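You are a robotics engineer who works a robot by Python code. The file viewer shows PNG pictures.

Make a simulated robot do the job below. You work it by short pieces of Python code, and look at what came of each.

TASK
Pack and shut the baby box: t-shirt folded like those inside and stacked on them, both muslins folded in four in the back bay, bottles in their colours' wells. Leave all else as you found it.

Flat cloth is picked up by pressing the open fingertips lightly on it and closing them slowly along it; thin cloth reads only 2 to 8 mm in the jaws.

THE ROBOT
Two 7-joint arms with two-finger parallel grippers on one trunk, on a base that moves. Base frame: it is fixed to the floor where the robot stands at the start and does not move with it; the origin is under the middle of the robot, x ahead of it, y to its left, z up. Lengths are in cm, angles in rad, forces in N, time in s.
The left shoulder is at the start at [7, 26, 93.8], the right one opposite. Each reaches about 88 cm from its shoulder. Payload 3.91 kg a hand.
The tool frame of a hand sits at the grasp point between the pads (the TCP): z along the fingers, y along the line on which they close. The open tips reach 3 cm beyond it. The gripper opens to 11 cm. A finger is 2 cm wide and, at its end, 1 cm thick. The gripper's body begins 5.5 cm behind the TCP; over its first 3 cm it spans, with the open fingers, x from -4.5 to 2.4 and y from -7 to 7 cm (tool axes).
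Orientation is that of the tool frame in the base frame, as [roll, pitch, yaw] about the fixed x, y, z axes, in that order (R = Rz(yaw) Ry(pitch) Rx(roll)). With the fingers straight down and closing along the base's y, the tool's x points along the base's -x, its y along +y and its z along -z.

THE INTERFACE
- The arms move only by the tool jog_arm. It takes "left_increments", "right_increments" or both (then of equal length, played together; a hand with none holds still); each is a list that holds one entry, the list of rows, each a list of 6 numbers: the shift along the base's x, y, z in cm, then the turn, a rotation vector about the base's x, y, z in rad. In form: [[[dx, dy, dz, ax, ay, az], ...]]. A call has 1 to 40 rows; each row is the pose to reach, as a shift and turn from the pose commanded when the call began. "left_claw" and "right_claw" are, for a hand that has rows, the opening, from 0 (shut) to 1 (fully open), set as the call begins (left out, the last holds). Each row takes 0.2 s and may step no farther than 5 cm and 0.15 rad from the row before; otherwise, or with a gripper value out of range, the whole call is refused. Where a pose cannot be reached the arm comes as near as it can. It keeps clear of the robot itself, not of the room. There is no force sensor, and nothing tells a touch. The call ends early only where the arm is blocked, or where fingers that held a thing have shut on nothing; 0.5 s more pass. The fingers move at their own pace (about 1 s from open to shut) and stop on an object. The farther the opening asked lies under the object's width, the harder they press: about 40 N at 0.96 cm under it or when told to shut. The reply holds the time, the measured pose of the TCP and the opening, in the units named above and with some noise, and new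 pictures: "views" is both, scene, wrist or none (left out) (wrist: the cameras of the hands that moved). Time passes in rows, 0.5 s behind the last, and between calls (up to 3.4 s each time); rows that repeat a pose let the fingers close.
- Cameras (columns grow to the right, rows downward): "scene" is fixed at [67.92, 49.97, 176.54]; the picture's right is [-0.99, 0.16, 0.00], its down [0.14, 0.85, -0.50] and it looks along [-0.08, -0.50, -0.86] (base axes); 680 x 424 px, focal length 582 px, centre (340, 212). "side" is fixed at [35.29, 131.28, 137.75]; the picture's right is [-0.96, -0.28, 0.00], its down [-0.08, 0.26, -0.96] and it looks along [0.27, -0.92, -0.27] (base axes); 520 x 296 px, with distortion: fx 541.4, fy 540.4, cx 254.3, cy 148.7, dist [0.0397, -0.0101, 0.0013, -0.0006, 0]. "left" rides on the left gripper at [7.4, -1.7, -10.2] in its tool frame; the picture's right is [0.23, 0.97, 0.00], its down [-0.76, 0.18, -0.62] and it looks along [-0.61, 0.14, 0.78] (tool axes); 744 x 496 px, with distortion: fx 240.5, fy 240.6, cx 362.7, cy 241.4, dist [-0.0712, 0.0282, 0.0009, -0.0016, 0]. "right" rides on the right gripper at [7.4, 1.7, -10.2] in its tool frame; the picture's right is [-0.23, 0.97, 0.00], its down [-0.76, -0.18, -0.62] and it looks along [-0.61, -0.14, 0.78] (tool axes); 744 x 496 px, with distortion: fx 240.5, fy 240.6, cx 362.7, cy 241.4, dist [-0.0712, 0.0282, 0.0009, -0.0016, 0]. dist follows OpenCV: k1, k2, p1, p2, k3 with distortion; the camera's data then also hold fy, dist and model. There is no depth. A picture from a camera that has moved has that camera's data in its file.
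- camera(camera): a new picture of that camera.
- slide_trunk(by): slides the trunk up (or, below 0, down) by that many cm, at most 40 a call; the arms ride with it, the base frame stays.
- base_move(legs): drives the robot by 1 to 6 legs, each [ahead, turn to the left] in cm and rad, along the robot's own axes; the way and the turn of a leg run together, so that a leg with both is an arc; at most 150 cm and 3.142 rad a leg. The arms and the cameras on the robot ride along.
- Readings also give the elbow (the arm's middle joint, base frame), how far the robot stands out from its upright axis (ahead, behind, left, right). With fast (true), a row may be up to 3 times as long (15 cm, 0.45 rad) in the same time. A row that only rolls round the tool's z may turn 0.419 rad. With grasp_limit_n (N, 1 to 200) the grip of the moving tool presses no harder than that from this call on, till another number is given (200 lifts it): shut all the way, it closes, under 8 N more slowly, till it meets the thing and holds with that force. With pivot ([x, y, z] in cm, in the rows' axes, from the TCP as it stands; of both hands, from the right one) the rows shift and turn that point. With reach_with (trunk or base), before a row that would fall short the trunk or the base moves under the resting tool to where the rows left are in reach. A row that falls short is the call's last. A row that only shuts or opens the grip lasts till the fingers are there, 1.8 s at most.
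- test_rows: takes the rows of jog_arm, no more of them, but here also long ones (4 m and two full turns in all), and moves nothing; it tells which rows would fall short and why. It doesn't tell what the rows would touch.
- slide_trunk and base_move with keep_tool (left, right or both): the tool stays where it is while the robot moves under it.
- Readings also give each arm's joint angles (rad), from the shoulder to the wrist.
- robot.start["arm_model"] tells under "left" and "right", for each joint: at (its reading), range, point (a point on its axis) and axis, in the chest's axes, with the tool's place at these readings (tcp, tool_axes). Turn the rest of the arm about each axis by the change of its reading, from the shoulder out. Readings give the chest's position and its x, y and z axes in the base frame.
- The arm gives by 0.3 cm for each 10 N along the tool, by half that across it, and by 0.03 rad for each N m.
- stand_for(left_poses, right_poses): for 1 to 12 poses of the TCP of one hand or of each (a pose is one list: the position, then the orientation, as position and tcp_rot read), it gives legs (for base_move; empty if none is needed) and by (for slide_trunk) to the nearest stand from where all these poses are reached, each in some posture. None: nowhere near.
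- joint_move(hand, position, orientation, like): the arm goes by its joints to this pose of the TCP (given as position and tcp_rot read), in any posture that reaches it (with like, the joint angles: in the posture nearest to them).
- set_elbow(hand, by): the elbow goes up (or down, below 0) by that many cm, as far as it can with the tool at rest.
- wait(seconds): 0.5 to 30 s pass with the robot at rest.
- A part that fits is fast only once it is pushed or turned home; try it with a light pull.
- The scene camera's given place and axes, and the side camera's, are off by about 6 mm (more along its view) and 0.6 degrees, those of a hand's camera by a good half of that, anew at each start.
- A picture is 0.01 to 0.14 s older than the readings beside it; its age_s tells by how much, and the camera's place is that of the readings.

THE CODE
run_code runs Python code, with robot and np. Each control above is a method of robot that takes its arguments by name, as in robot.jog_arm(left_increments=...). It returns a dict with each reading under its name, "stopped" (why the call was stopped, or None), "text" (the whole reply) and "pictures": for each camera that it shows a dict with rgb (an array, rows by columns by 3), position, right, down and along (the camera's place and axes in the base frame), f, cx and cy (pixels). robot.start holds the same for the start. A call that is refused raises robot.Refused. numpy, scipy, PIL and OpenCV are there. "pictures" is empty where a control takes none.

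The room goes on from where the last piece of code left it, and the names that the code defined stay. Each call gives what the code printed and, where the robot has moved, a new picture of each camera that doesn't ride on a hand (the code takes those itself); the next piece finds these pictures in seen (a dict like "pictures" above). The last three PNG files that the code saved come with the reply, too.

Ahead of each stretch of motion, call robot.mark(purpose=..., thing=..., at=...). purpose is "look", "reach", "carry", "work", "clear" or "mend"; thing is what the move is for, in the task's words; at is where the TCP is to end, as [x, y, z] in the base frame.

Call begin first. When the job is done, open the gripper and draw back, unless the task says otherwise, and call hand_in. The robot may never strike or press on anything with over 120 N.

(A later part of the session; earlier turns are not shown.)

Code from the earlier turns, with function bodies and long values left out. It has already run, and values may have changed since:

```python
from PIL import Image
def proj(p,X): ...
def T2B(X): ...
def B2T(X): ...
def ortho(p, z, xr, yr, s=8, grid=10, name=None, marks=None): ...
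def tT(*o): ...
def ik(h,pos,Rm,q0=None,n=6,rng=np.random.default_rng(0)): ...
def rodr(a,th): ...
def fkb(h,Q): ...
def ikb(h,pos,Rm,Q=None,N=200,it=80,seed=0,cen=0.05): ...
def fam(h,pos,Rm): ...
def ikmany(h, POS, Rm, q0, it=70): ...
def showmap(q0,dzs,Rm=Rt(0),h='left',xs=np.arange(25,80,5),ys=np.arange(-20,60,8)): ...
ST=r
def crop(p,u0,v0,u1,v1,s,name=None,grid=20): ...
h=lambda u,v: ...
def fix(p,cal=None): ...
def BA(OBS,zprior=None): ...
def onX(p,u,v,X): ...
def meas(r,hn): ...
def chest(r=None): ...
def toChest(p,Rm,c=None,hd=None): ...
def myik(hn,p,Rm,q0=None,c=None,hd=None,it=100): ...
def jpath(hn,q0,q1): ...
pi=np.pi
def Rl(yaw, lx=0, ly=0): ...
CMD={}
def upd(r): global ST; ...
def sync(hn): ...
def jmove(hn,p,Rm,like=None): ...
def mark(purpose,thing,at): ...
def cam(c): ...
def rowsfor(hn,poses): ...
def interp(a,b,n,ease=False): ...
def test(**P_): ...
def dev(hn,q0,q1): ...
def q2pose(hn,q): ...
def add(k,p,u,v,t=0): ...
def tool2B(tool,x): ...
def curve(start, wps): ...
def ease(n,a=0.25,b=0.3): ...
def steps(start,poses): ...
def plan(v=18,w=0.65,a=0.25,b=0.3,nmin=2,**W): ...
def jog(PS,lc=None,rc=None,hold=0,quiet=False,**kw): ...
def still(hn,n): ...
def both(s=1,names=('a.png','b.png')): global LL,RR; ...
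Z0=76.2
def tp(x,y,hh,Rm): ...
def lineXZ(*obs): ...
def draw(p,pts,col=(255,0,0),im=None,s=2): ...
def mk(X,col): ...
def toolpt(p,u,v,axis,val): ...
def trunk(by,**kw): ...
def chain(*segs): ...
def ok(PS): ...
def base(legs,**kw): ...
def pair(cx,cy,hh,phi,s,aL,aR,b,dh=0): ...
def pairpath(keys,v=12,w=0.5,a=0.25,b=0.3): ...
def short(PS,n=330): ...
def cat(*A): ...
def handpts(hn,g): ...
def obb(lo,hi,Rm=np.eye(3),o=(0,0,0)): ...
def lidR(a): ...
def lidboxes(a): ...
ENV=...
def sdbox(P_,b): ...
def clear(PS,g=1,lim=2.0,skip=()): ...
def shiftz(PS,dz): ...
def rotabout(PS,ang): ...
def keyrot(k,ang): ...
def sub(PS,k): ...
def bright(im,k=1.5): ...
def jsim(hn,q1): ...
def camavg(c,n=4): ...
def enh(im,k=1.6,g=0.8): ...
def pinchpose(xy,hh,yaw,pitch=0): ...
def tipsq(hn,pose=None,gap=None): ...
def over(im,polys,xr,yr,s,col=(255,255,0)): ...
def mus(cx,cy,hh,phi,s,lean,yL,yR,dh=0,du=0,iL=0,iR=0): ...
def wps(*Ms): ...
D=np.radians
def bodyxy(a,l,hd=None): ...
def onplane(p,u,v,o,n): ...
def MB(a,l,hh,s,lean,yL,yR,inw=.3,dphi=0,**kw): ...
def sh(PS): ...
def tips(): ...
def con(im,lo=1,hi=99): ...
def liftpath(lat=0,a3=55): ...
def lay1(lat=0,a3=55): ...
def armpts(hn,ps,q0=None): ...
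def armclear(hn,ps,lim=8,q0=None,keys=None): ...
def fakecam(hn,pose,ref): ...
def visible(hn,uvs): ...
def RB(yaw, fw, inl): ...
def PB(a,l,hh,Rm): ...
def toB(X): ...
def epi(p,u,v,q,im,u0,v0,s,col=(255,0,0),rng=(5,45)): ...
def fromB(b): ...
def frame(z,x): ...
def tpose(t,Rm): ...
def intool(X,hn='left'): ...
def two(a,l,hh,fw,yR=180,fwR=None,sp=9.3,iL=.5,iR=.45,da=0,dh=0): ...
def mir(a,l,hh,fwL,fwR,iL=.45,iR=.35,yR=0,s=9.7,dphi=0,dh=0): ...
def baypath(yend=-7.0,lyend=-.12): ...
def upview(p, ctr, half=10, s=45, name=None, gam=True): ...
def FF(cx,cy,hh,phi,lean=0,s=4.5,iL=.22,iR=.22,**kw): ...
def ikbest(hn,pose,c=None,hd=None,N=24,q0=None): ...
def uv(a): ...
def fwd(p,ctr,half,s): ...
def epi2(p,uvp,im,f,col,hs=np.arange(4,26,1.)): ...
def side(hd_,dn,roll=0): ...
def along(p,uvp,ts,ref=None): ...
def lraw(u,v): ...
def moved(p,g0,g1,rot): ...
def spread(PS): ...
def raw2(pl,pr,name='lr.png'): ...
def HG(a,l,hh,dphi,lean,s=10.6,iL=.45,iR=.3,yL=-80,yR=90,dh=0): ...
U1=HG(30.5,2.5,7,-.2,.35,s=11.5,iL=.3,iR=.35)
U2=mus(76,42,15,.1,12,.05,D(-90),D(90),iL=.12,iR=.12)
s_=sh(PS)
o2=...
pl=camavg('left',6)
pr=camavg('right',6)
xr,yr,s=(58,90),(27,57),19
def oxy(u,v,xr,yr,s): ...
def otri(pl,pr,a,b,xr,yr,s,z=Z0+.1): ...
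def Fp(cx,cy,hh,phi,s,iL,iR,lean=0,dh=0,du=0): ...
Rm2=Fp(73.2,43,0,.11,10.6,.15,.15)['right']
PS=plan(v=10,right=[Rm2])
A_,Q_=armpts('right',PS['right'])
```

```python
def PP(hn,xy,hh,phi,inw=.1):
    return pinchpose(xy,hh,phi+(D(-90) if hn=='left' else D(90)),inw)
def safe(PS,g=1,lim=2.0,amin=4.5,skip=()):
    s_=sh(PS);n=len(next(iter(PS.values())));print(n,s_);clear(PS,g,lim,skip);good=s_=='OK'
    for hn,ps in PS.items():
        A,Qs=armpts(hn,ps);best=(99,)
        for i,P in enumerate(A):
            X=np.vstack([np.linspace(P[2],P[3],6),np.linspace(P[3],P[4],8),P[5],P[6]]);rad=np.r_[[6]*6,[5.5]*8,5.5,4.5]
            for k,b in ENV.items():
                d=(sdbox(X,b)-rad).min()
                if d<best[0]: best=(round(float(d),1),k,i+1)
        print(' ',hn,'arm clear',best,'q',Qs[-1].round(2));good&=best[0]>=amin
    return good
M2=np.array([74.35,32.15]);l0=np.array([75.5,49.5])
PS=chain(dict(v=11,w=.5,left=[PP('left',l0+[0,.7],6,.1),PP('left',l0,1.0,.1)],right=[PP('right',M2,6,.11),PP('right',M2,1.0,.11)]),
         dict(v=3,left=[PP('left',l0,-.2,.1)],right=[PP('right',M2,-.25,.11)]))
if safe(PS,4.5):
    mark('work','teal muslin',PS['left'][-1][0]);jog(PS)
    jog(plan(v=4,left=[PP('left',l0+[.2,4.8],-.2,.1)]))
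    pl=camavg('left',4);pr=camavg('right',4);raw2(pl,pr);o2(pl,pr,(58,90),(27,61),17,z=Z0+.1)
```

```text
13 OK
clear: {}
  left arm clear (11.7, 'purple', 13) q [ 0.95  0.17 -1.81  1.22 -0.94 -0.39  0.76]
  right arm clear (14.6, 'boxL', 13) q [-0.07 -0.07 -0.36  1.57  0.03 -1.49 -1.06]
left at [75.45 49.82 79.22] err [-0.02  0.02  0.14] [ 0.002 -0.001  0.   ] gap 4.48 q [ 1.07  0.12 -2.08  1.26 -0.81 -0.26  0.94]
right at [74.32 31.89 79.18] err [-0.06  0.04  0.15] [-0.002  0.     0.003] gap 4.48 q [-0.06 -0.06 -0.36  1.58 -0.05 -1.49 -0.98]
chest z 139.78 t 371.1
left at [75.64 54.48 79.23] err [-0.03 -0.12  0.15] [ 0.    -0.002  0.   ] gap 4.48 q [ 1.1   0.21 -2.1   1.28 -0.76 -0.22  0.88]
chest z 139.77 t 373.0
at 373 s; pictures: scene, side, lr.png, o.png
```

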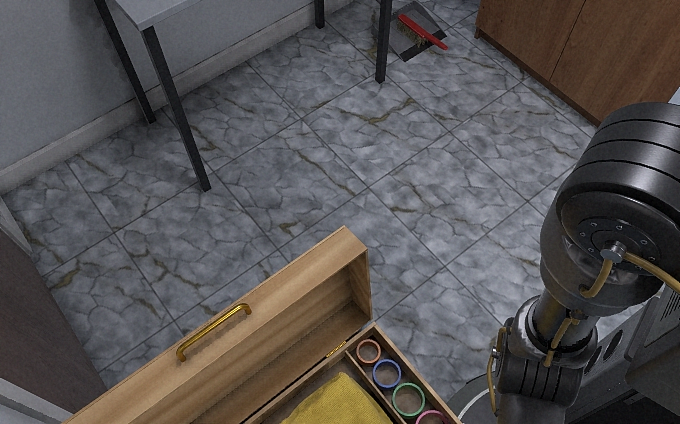

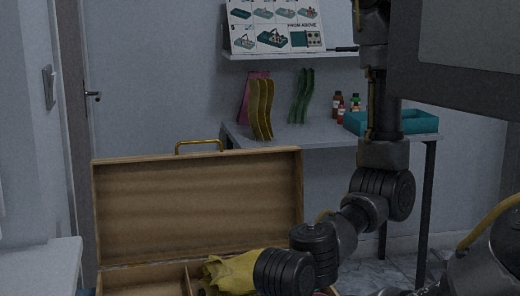

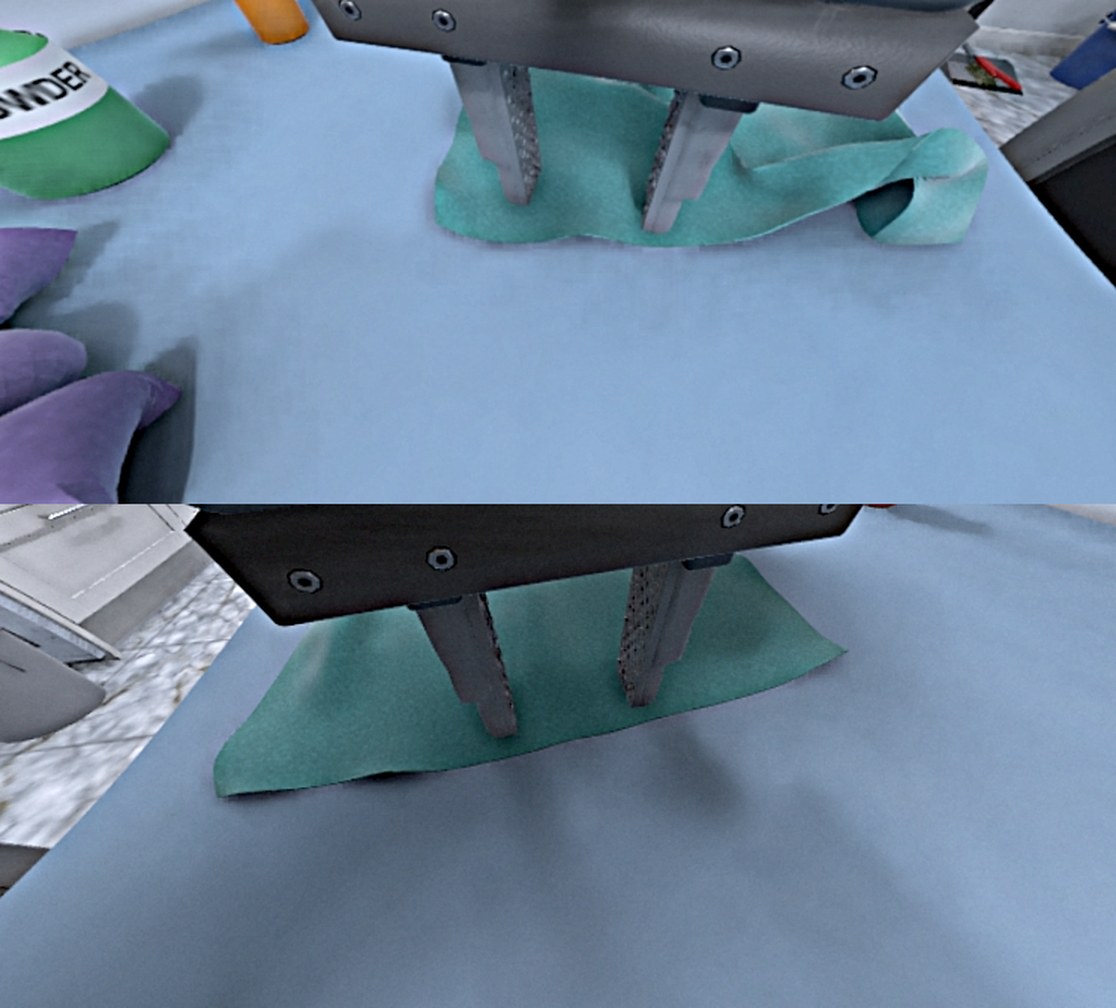

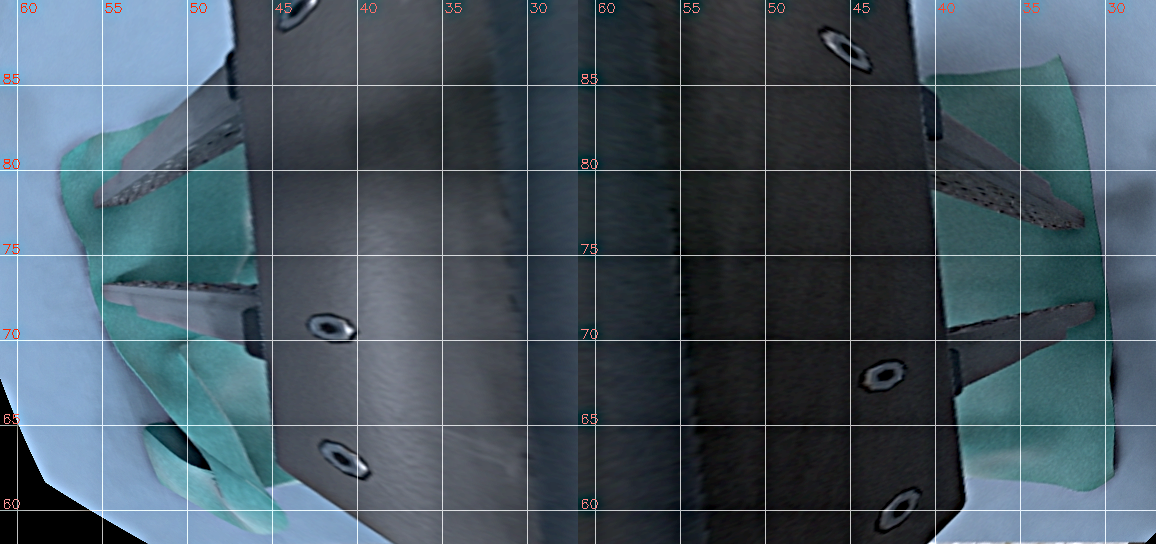

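```python
PS=plan(v=4,left=[PP('left',(81,53.8),-.2,-.05)])
if safe(PS,4.5):
    jog(PS)
    jog(plan(v=7,left=[PP('left',(80.6,53.8),2.5,-.03),PP('left',(76,53.5),5,0)]),lc=4)
    pl=camavg('left',4);pr=camavg('right',4);raw2(pl,pr);o2(pl,pr,(58,90),(27,61),17,z=Z0+.1)
```

```text
9 OK
clear: {}
  left arm clear (8.6, 'purple', 4) q [ 1.01  0.12 -1.85  0.94 -0.92 -0.17  0.47]
left at [81.02 54.12 79.23] err [0.   0.03 0.15] [0.001 0.    0.   ] gap 4.48 q [ 1.12  0.08 -2.14  1.01 -0.77 -0.02  0.68]
chest z 139.77 t 375.2
left at [75.94 53.83 84.3 ] err [-0.06  0.03  0.02] [ 0.004 -0.     0.003] gap 3.97 q [ 1.2   0.23 -2.08  1.44 -0.86 -0.23  0.9 ]
chest z 139.81 t 377.5
at 377 s; pictures: scene, side, lr.png, o.png
```

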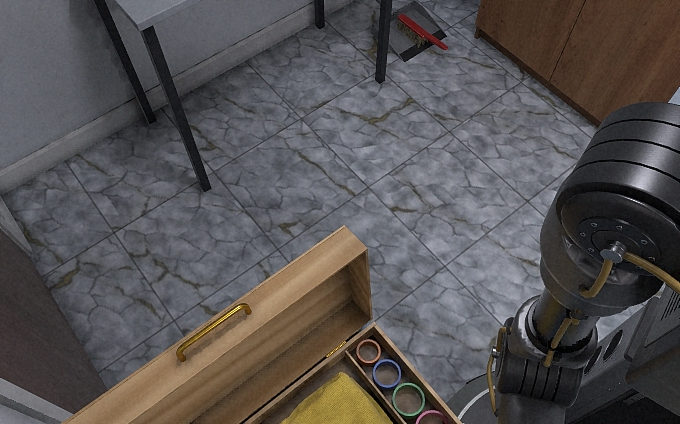

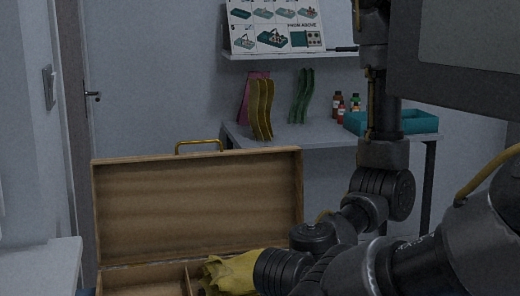

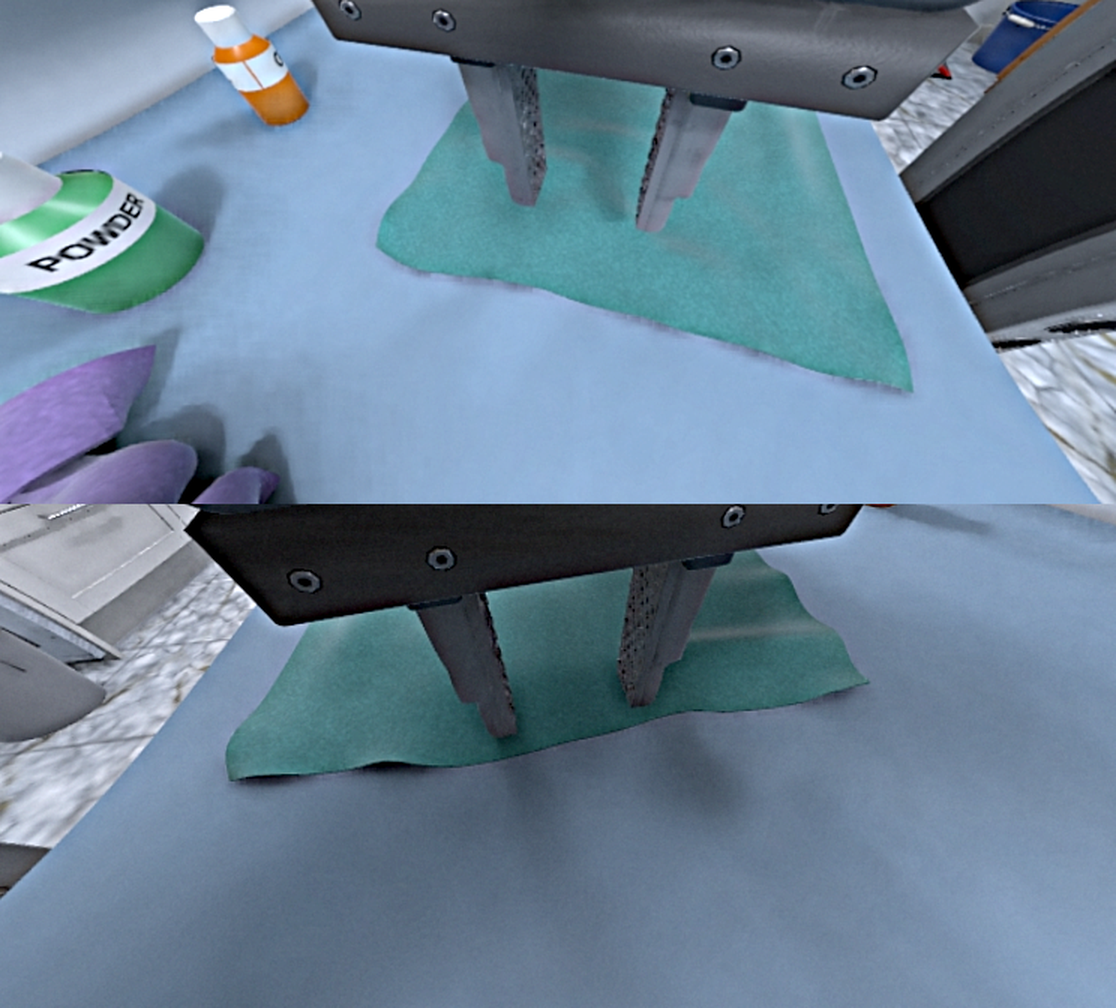

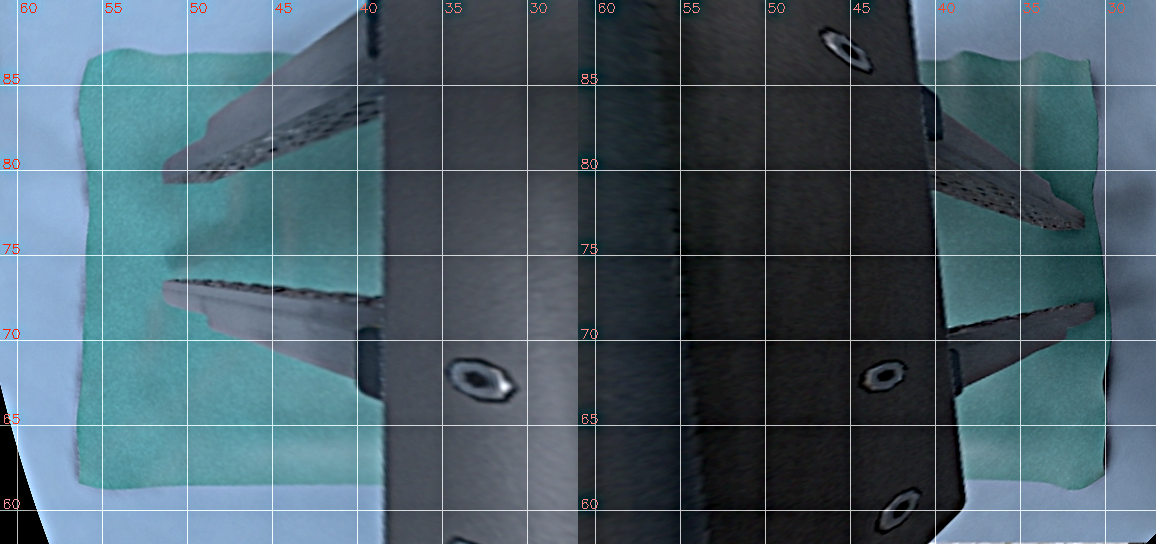

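```python
def P2(c,hh,phi,s,lean=0,iL=.1,iR=.1,dh=0): return mus(c[0],c[1],hh,phi,s,lean,D(-90),D(90),iL=iL,iR=iR,dh=dh)
Lp=PP('left',(74.35,54.2),-.45,0.0);Rp_=PP('right',M2,-.45,.11)
SC=np.array([80,43.]);ph1=-.2;e1=uv(ph1)
lift1=[P2((75,43.2),5,0,10.95,.1,.15,.15),P2(SC+2*e1,12,ph1*.7,10.95,.3,.2,.2),P2(SC+6.5*e1,13.5,ph1,10.95,.45,.2,.2)]
layd=[P2(SC+6.0*e1,11,ph1,10.95,.5,.2,.2),P2(SC+1*e1,6,ph1,10.95,.6,.15,.15),P2(SC-4.7*e1,1.4,ph1,10.95,.7,.1,.1)]
up1=[P2(SC-6.5*e1,5,ph1,11,.6,.1,.1),P2(SC,11,ph1+.8,8,.1,.25,.25),P2(SC,6,ph1+pi/2,4.6,0,.25,.2),P2(SC,0,ph1+pi/2,4.6,0,.25,.2)]
segs=[dict(v=8,left=[Lp],right=[Rp_]),dict(v=12,**wps(*lift1)),dict(v=10,**wps(*layd)),dict(v=14,w=.7,**wps(*up1))]
PS=chain(*segs[:3]);safe(PS,1)
PS=chain(*segs);safe(PS,4)
A_,Q_=armpts('right',PS['right']);print(Q_[::3].round(2))
```

```text
31 OK
clear: {}
  left arm clear (9.1, 'purple', 5) q [ 0.58  0.56 -1.65  1.55  0.1  -0.6  -0.36]
  right arm clear (7.6, 'lid top', 20) q [ 0.64  0.16 -2.08  1.55  0.27 -1.64  0.7 ]
57 OK
clear: {}
  left arm clear (9.1, 'purple', 5) q [ 0.62  0.18 -1.4   1.36 -0.83 -0.95  1.69]
  right arm clear (7.6, 'lid top', 20) q [ 0.58 -0.18 -0.29  0.63 -0.68 -1.31 -1.65]
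[[-0.06 -0.06 -0.35  1.57 -0.06 -1.49 -0.98]
 [-0.06 -0.06 -0.35  1.57 -0.07 -1.48 -0.97]
 [-0.08 -0.05 -0.36  1.64 -0.06 -1.5  -0.94]
 [-0.1   0.02 -0.46  1.83  0.02 -1.53 -0.8 ]
 [ 0.    0.16 -0.63  1.95  0.11 -1.57 -0.6 ]
 [ 0.2   0.34 -0.9   1.96  0.16 -1.56 -0.27]
 [ 0.29  0.4  -1.03  1.94  0.18 -1.54 -0.13]
 [ 0.48  0.45 -1.42  1.85  0.25 -1.49  0.14]
 [ 0.64  0.35 -1.84  1.75  0.32 -1.55  0.42]
 [ 0.66  0.22 -2.04  1.62  0.32 -1.62  0.61]
 [ 0.64  0.16 -2.08  1.55  0.27 -1.64  0.7 ]
 [ 0.64  0.2  -2.01  1.66  0.2  -1.68  0.7 ]
 [ 0.57  0.31 -1.79  1.82  0.1  -1.63  0.5 ]
 [ 0.07  0.21 -0.72  1.87 -0.27 -1.47 -0.43]
 [ 0.12 -0.29  0.08  1.67 -0.61 -1.68 -1.2 ]
 [ 0.26 -0.34  0.16  1.47 -0.63 -1.8  -1.52]
 [ 0.4  -0.28 -0.    1.14 -0.69 -1.71 -1.64]
 [ 0.5  -0.22 -0.14  0.89 -0.73 -1.56 -1.67]
 [ 0.55 -0.19 -0.25  0.7  -0.69 -1.38 -1.65]]
at 377 s; pictures: scene, side
```

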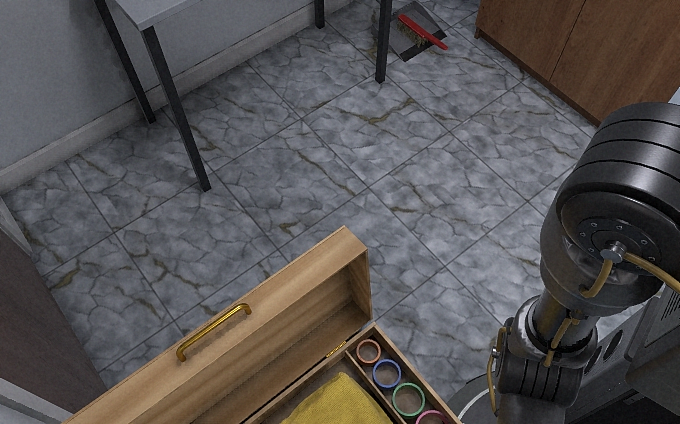

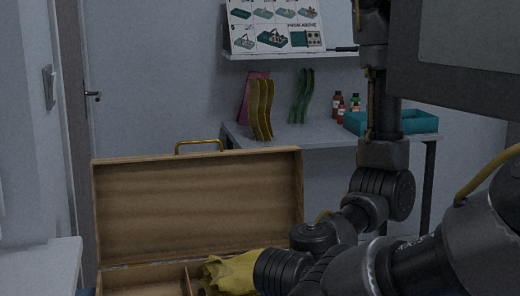

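```python
PS=plan(v=6,left=[PP('left',(74.35,54.2),1.2,0.0),Lp],right=[Rp_])
if safe(PS,4):
    mark('reach','teal muslin',Lp[0]);jog(PS)
    jog({h_:[CMD[h_]] for h_ in CMD},lc=0,rc=0,grasp_limit_n=7.8)
    pl=camavg('left',3);pr=camavg('right',3);raw2(pl,pr)
```

```text
7 OK
clear: {}
  left arm clear (9.1, 'purple', 7) q [ 0.99  0.26 -1.89  1.28 -0.88 -0.33  0.65]
  right arm clear (14.3, 'shirt', 7) q [-0.06 -0.06 -0.34  1.57 -0.08 -1.48 -0.96]
left at [74.27 54.55 79.21] err [-0.08  0.05  0.38] [ 0.006 -0.     0.003] gap 3.97 q [ 1.09  0.22 -2.11  1.32 -0.77 -0.24  0.8 ]
right at [74.3  31.88 79.17] err [-0.08  0.03  0.34] [-0.004 -0.002  0.001] gap 4.48 q [-0.06 -0.06 -0.36  1.58 -0.05 -1.49 -0.98]
chest z 139.83 t 379.0
left at [74.32 54.46 79.22] err [-0.03 -0.04  0.39] [ 0.002 -0.004 -0.004] gap 0.22 q [ 1.1   0.22 -2.13  1.32 -0.75 -0.23  0.81]
right at [74.22 31.89 79.16] err [-0.16  0.04  0.33] [-0.001 -0.006  0.   ] gap 0.19 q [-0.06 -0.06 -0.36  1.58 -0.05 -1.48 -0.98]
chest z 139.9 t 382.2
at 382 s; pictures: scene, side, lr.png
```

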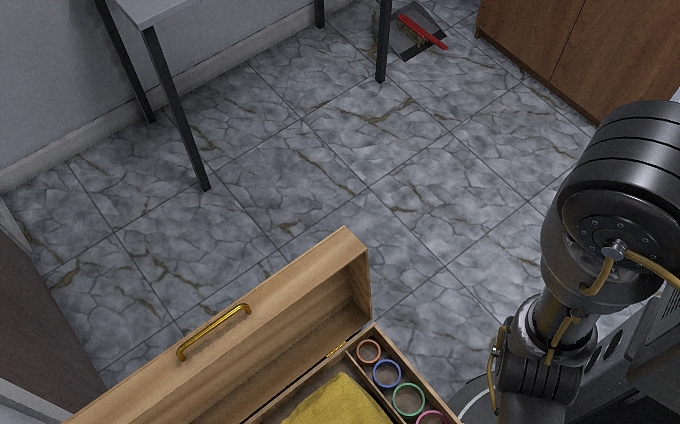

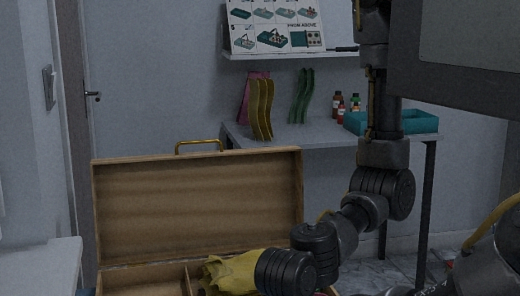

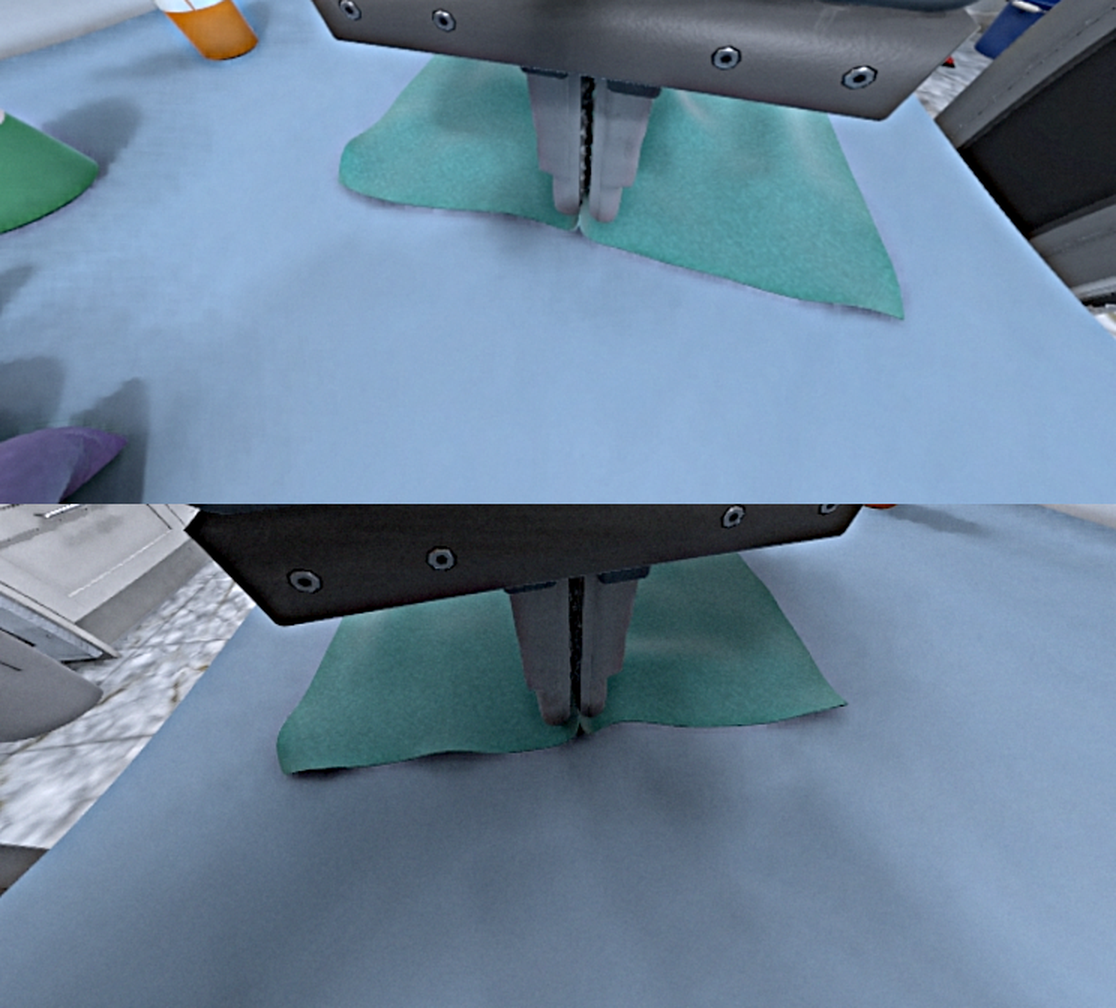

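```python
pl=camavg('left',4);pr=camavg('right',4);o2(pl,pr,(58,90),(27,61),17,z=Z0+.1)
```

```text
at 382 s; pictures: o.png
```

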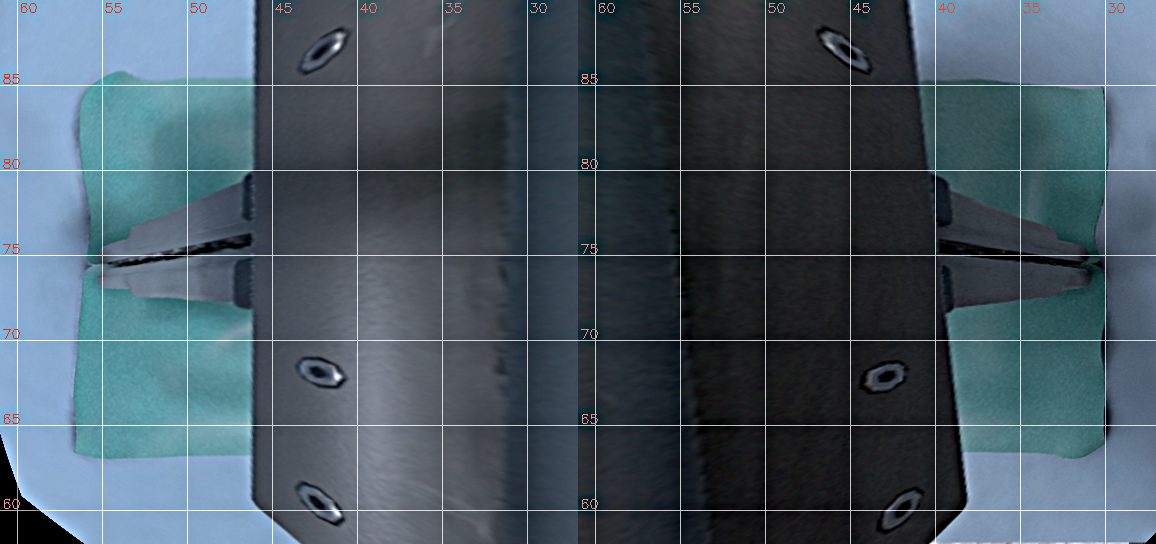

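```python
lift1=[P2((74.4,43.2),7,0,10.95,.1,.15,.15),P2((77,43),12.5,ph1*.3,10.95,.25,.2,.2),P2(SC+6.5*e1,13,ph1,10.95,.45,.2,.2)]
PS=plan(v=10,**wps(*lift1))
if safe(PS,.2):
    mark('work','teal muslin',lift1[-1]['right'][0]);jog(PS,lc=0,rc=0,grasp_limit_n=25)
    print(B2T(ST['right_elbow']))
    pl=camavg('left',3);pr=camavg('right',3);raw2(pl,pr)
```

```text
20 OK
clear: {}
  left arm clear (9.5, 'purple', 1) q [ 1.05  0.4  -1.6   1.46 -0.73 -0.44  0.32]
  right arm clear (8.1, 'lid top', 20) q [ 0.27  0.38 -0.98  1.93  0.11 -1.54 -0.13]
left at [87.34 53.21 91.85] err [-0.03 -0.02  0.  ] [-0.002  0.002  0.003] gap 0.22 q [ 1.28  0.34 -2.02  1.5  -0.51 -0.34  0.57]
right at [82.73 30.73 91.87] err [-0.08  0.02  0.02] [-0.     0.003 -0.001] gap 0.22 q [ 0.26  0.38 -0.96  1.94  0.07 -1.55 -0.11]
chest z 139.76 t 386.7
[ 64.82832832  -0.4334136  105.3       ]
at 388 s; pictures: scene, side, lr.png
```

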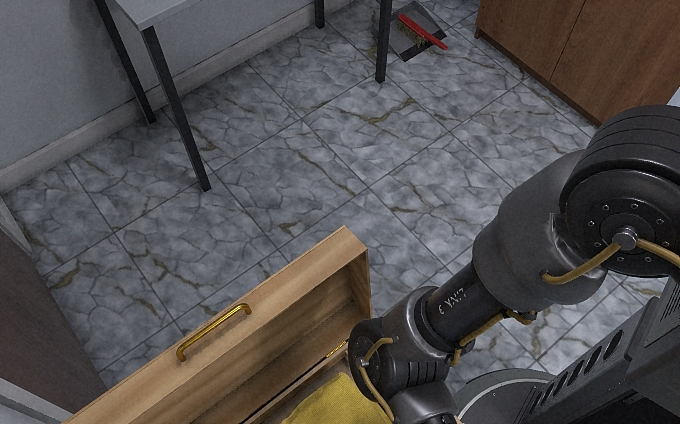

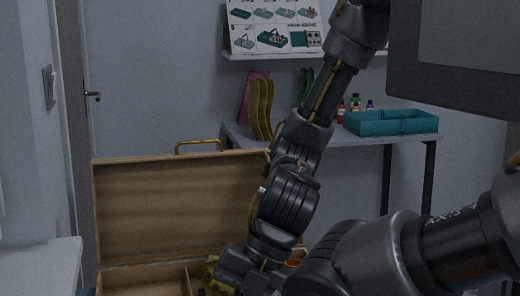

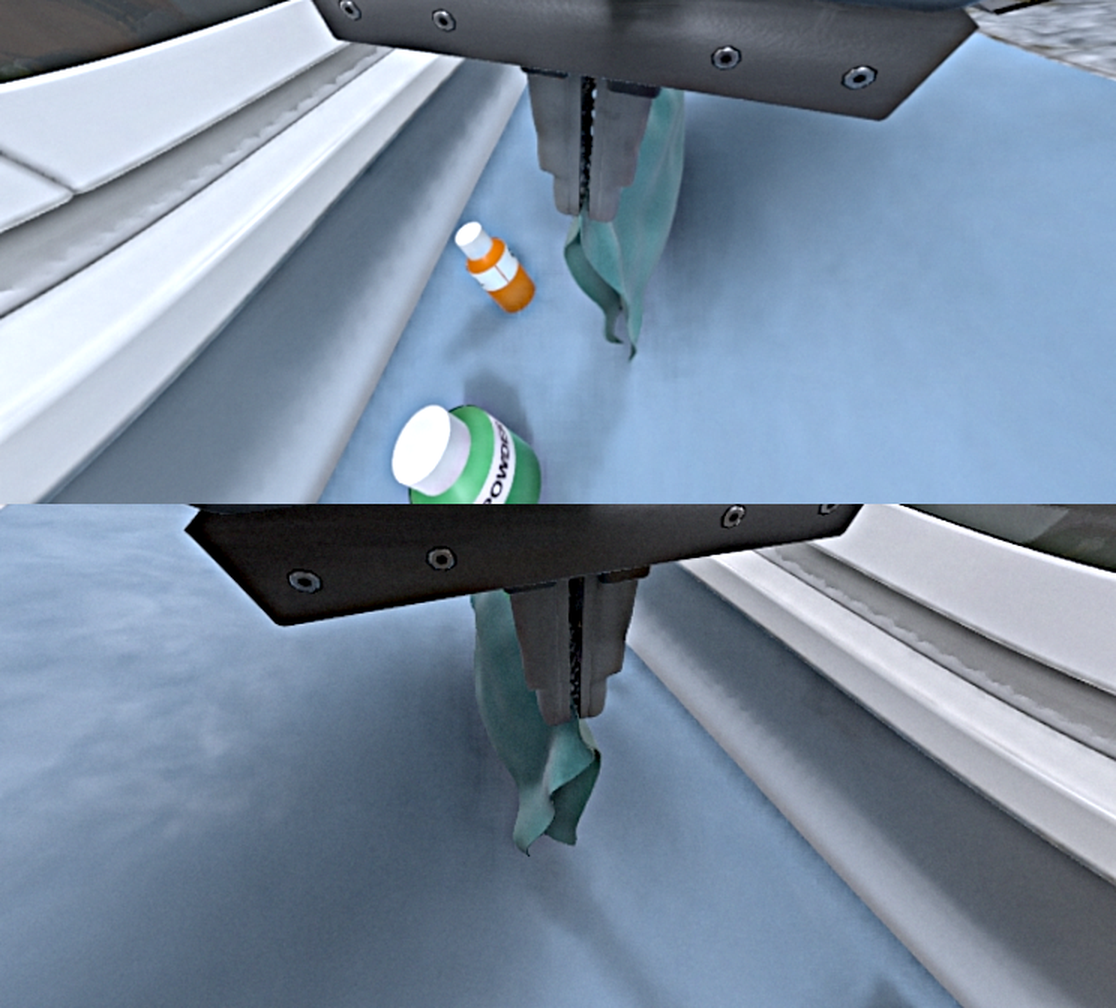

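```python
layd=[P2(SC+4.6*e1,10.3,ph1,11.05,.5,.2,.2),P2(SC-1*e1,5.3,ph1,11.05,.6,.15,.15),P2(SC-6.3*e1,1.4,ph1,11.05,.7,.1,.1)]
PS=plan(v=9,**wps(*layd))
if safe(PS,.2):
    mark('work','teal muslin',layd[-1]['right'][0]);jog(PS)
    print(B2T(ST['right_elbow']))
    pl=camavg('left',3);pr=camavg('right',3);raw2(pl,pr);o2(pl,pr,(64,96),(26,60),17,z=Z0+.2)
```

```text
14 OK
clear: {}
  left arm clear (11.1, 'purple', 10) q [ 0.64  0.58 -1.79  1.59  0.18 -0.62 -0.31]
  right arm clear (7.5, 'lid top', 3) q [ 0.63  0.15 -2.07  1.56  0.13 -1.67  0.82]
left at [74.16 55.73 79.84] err [-0.02  0.04 -0.04] [0.002 0.    0.002] gap 0.22 q [ 0.84  0.52 -2.14  1.58  0.31 -0.65 -0.09]
right at [69.64 33.71 79.87] err [-0.05  0.13 -0.01] [-0.003  0.003 -0.001] gap 0.22 q [ 0.63  0.13 -2.1   1.56  0.27 -1.67  0.72]
chest z 139.82 t 390.9
[ 71.78730693  11.26199647 108.3       ]
at 391 s; pictures: scene, side, lr.png, o.png
```

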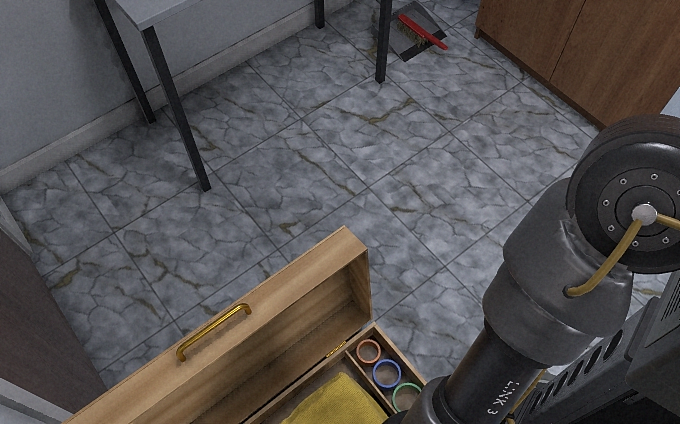

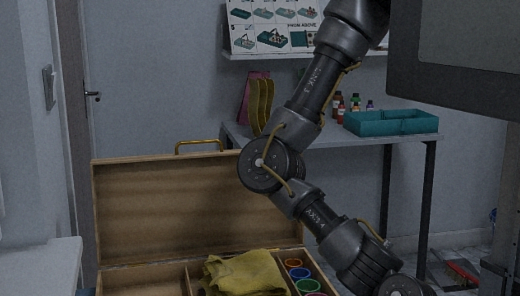

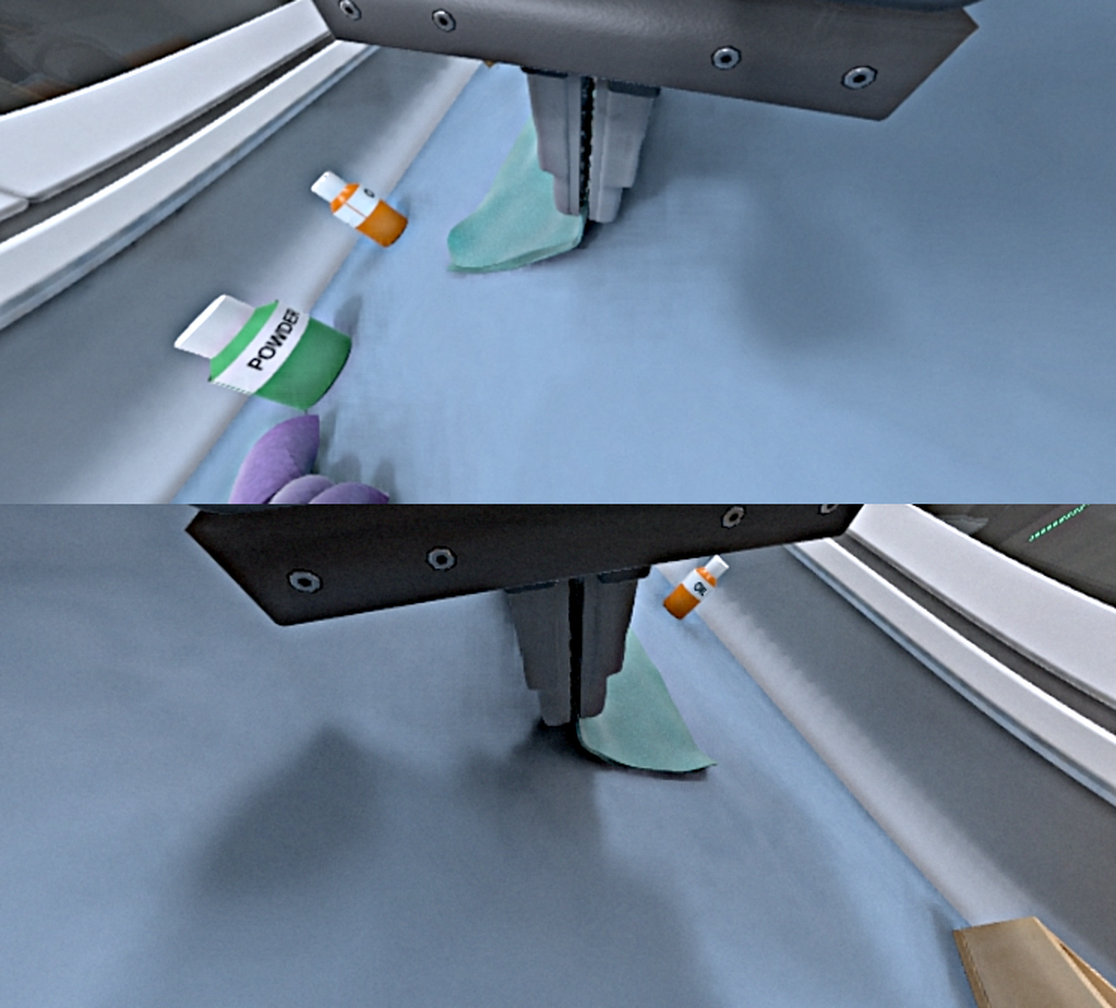

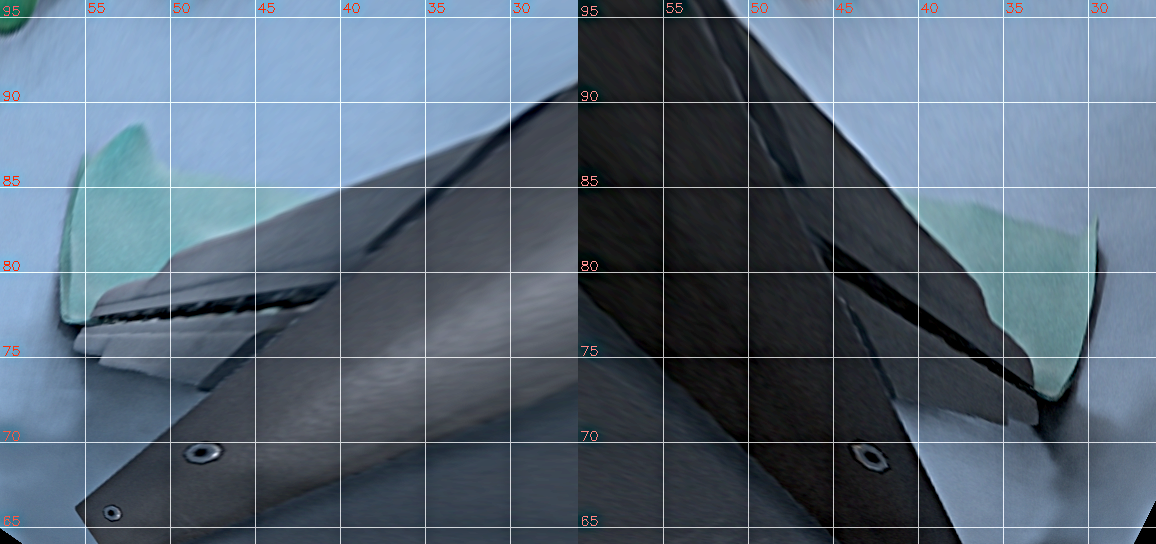

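```python
SC2=SC-1.2*e1
up1=[P2(SC-9*e1,4.6,ph1,11.05,.7,.1,.1),P2(SC2-2*e1,11,ph1+.6,9.5,.25,.2,.2),P2(SC2,11,ph1+pi/2,6.5,0,.22,.15)]
PS=plan(v=14,w=.7,**wps(*up1))
if safe(PS,5):
    mark('clear','teal muslin',up1[-1]['right'][0])
    jog({h_:[CMD[h_]] for h_ in CMD},lc=1.6,rc=1.6,quiet=True)
    jog(PS)
    print(B2T(ST['right_elbow']))
    pl=camavg('left',5);pr=camavg('right',5);raw2(pl,pr);o2(pl,pr,(66,92),(27,59),18,z=Z0+.2)
```

```text
22 OK
clear: {}
  left arm clear (12.3, 'purple', 1) q [ 0.99  0.17 -1.7   1.77 -1.32 -0.8   2.59]
  right arm clear (8.8, 'lid top', 9) q [ 0.42 -0.3  -0.05  1.21 -0.67 -1.83 -1.79]
left at [71.81 44.73 90.14] err [-0.01  0.07  0.01] [-0.001  0.002 -0.002] gap 1.6 q [ 1.04  0.17 -1.77  1.78 -1.27 -0.77  2.61]
right at [85.54 41.94 90.18] err [-0.1   0.08  0.01] [0.002 0.004 0.002] gap 1.6 q [ 1.13  0.01 -1.62  0.99 -1.29 -0.18 -0.13]
chest z 139.87 t 397.8
[ 82.88635872  19.8980285  123.7       ]
at 398 s; pictures: scene, side, lr.png, o.png
```

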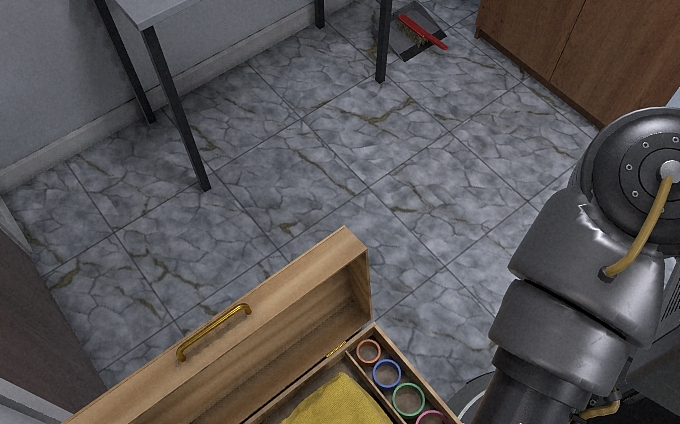

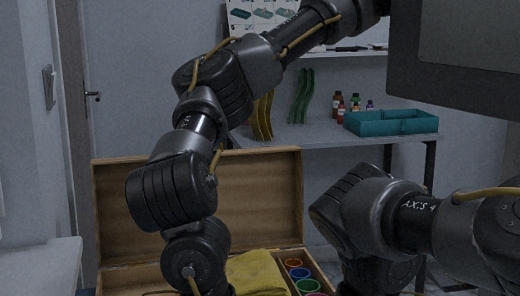

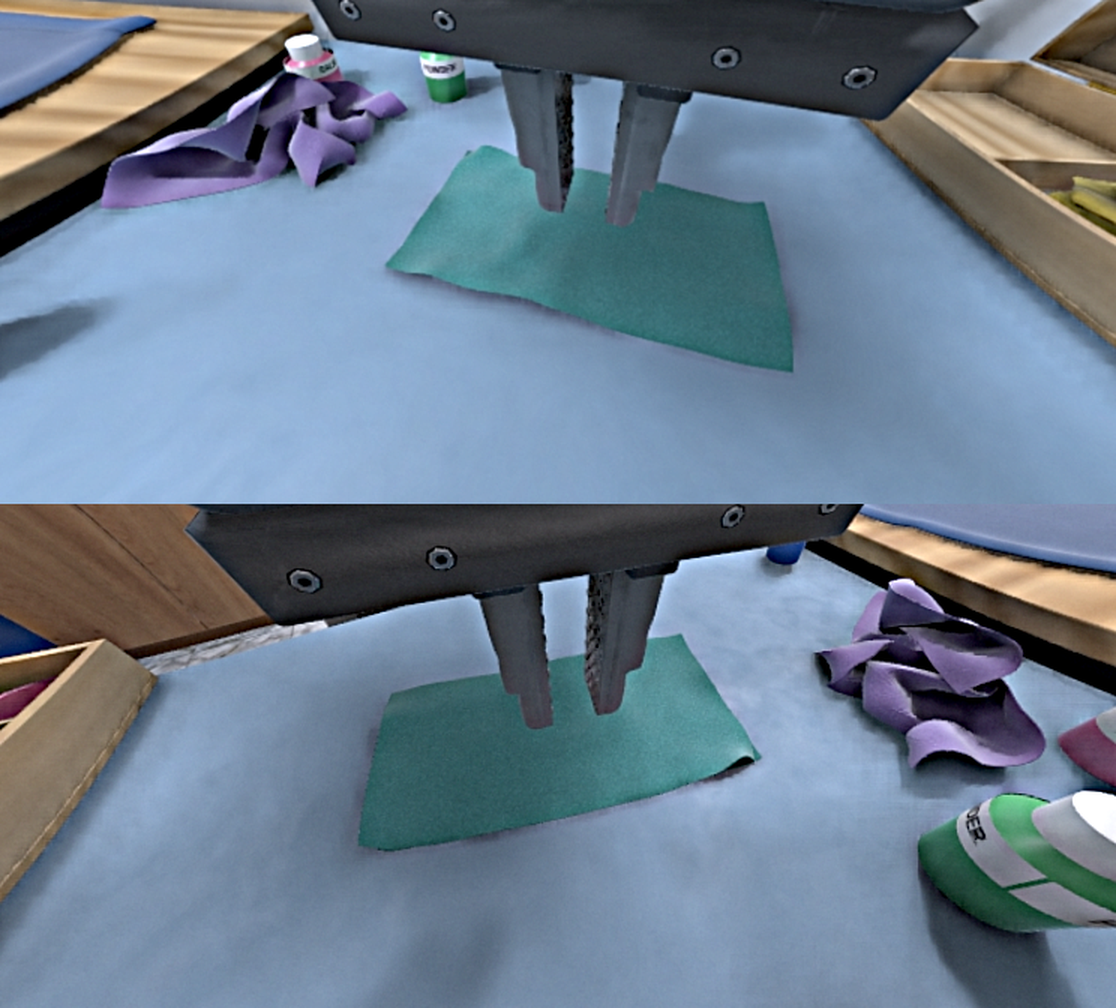

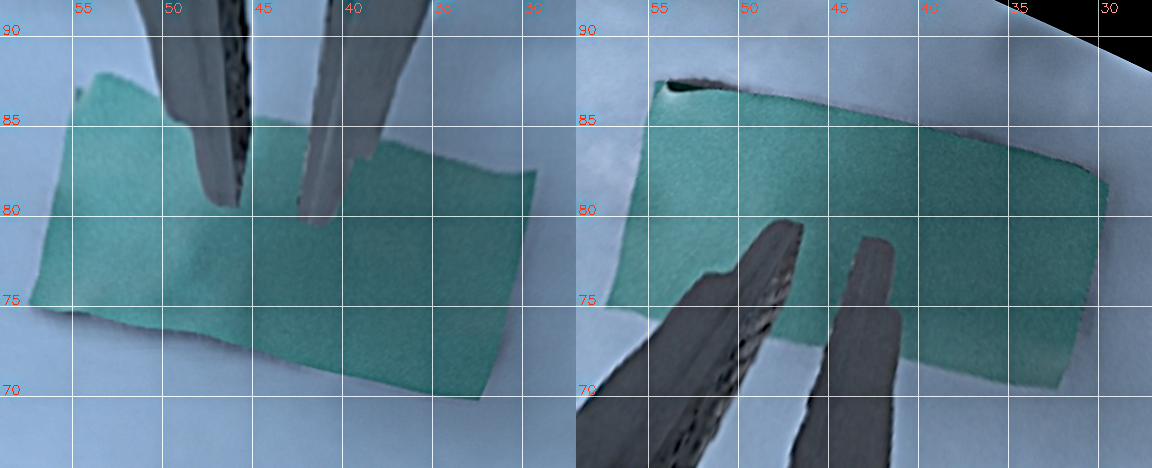

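```python
xr,yr,s=(66,92),(27,59),18
Cs={}
for nm,a,b in [('M1',(30,302),(606,306)),('M2',(479,399),(1058,389)),('far R',(536,171),(1108,184)),('far L',(78,88),(657,82))]:
    Cs[nm]=otri(pl,pr,a,b,xr,yr,s,Z0+.2);print(nm,Cs[nm])
Image.fromarray(enh(ortho(pr,Z0+.2,(80,90),(27,58),s=36,grid=5))).save('o.png')
phF=1.365;eF=uv(phF-pi/2)
cL=np.array([74.25,44.45]);cR=np.array([83.6,42.3])
def FP(hh,iL=.2,iR=.15): return dict(left=PP('left',cL,hh,phF,iL),right=PP('right',cR,hh,phF,iR))
PS=plan(v=8,**wps(FP(3),FP(-.45)));safe(PS,5.5,lim=4)
```

```text
M1 (array([75.1, 57.2, 76.6]), [0.02, 0.02])
M2 (array([70. , 32.1, 76. ]), [0.02, 0.02])
far R (array([82. , 29.6, 76.9]), [0.02, 0.02])
far L (array([87.4, 54.7, 76.1]), [0.04, 0.04])
10 OK
clear: {'hands': (4.1, 6.0)}
  left arm clear (17.2, 'purple', 10) q [ 0.77  0.16 -1.65  1.36 -0.89 -0.81  1.96]
  right arm clear (11.3, 'orange', 10) q [ 0.96 -0.2  -1.8   0.43 -1.05 -0.03 -0.41]
at 398 s; pictures: scene, side, o.png
```

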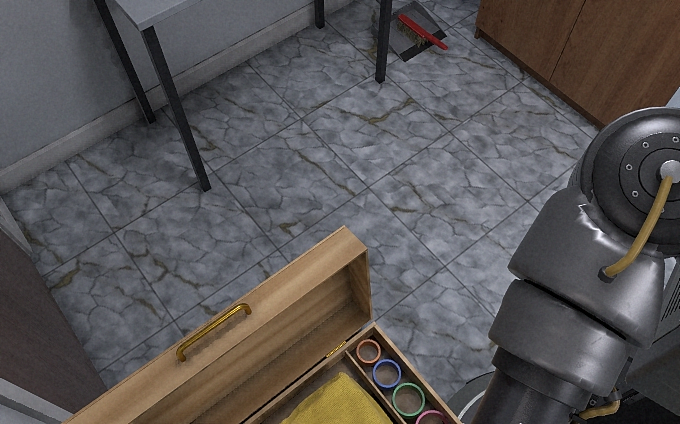

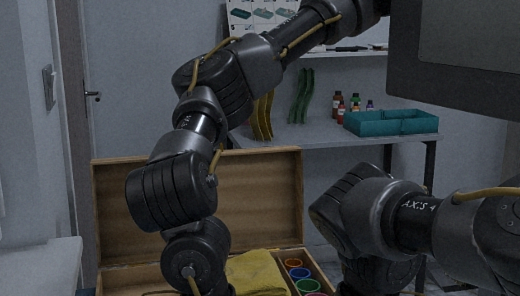

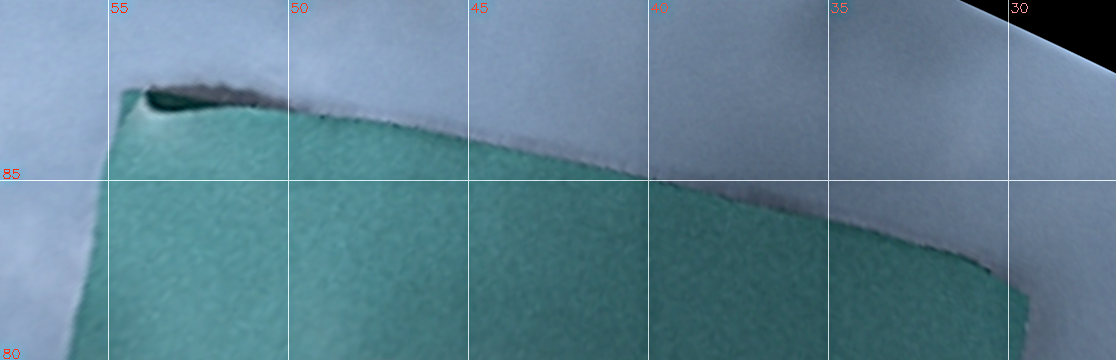

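```python
cR=np.array([83.7,42.3])
mark('reach','teal muslin',FP(-.45)['right'][0])
trunk(-7);print(tips(),ST['chest position'])
PS=plan(v=7,**wps(FP(1.5),FP(-.15)))
if safe(PS,5.5,lim=4):
    jog(PS,lc=5.5,rc=5.5)
    pl=camavg('left',4);pr=camavg('right',6);raw2(pl,pr);o2(pl,pr,(68,90),(28,59),18,z=Z0+.15)
```

```text
[array([72.47010867, 44.53455753, 80.23231137]), array([85.17278655, 42.01547643, 80.27460846])] [17.66, 44.02, 132.82]
5 OK
clear: {'hands': (4.2, 3.0)}
  left arm clear (17.4, 'purple', 5) q [ 0.95  0.16 -1.72  1.6  -1.15 -0.77  2.36]
  right arm clear (11.4, 'orange', 5) q [ 1.09 -0.03 -1.72  0.92 -1.19 -0.15 -0.14]
left at [73.62 44.62 79.29] err [-0.04  0.04  0.12] [-0.002 -0.004  0.002] gap 5.5 q [ 0.99  0.16 -1.78  1.61 -1.12 -0.74  2.4 ]
right at [84.12 42.25 79.34] err [-0.01  0.04  0.18] [-0.003 -0.007  0.006] gap 5.5 q [ 1.07 -0.03 -1.67  0.91 -1.22 -0.2  -0.17]
chest z 132.84 t 400.8
at 401 s; pictures: scene, side, lr.png, o.png
```

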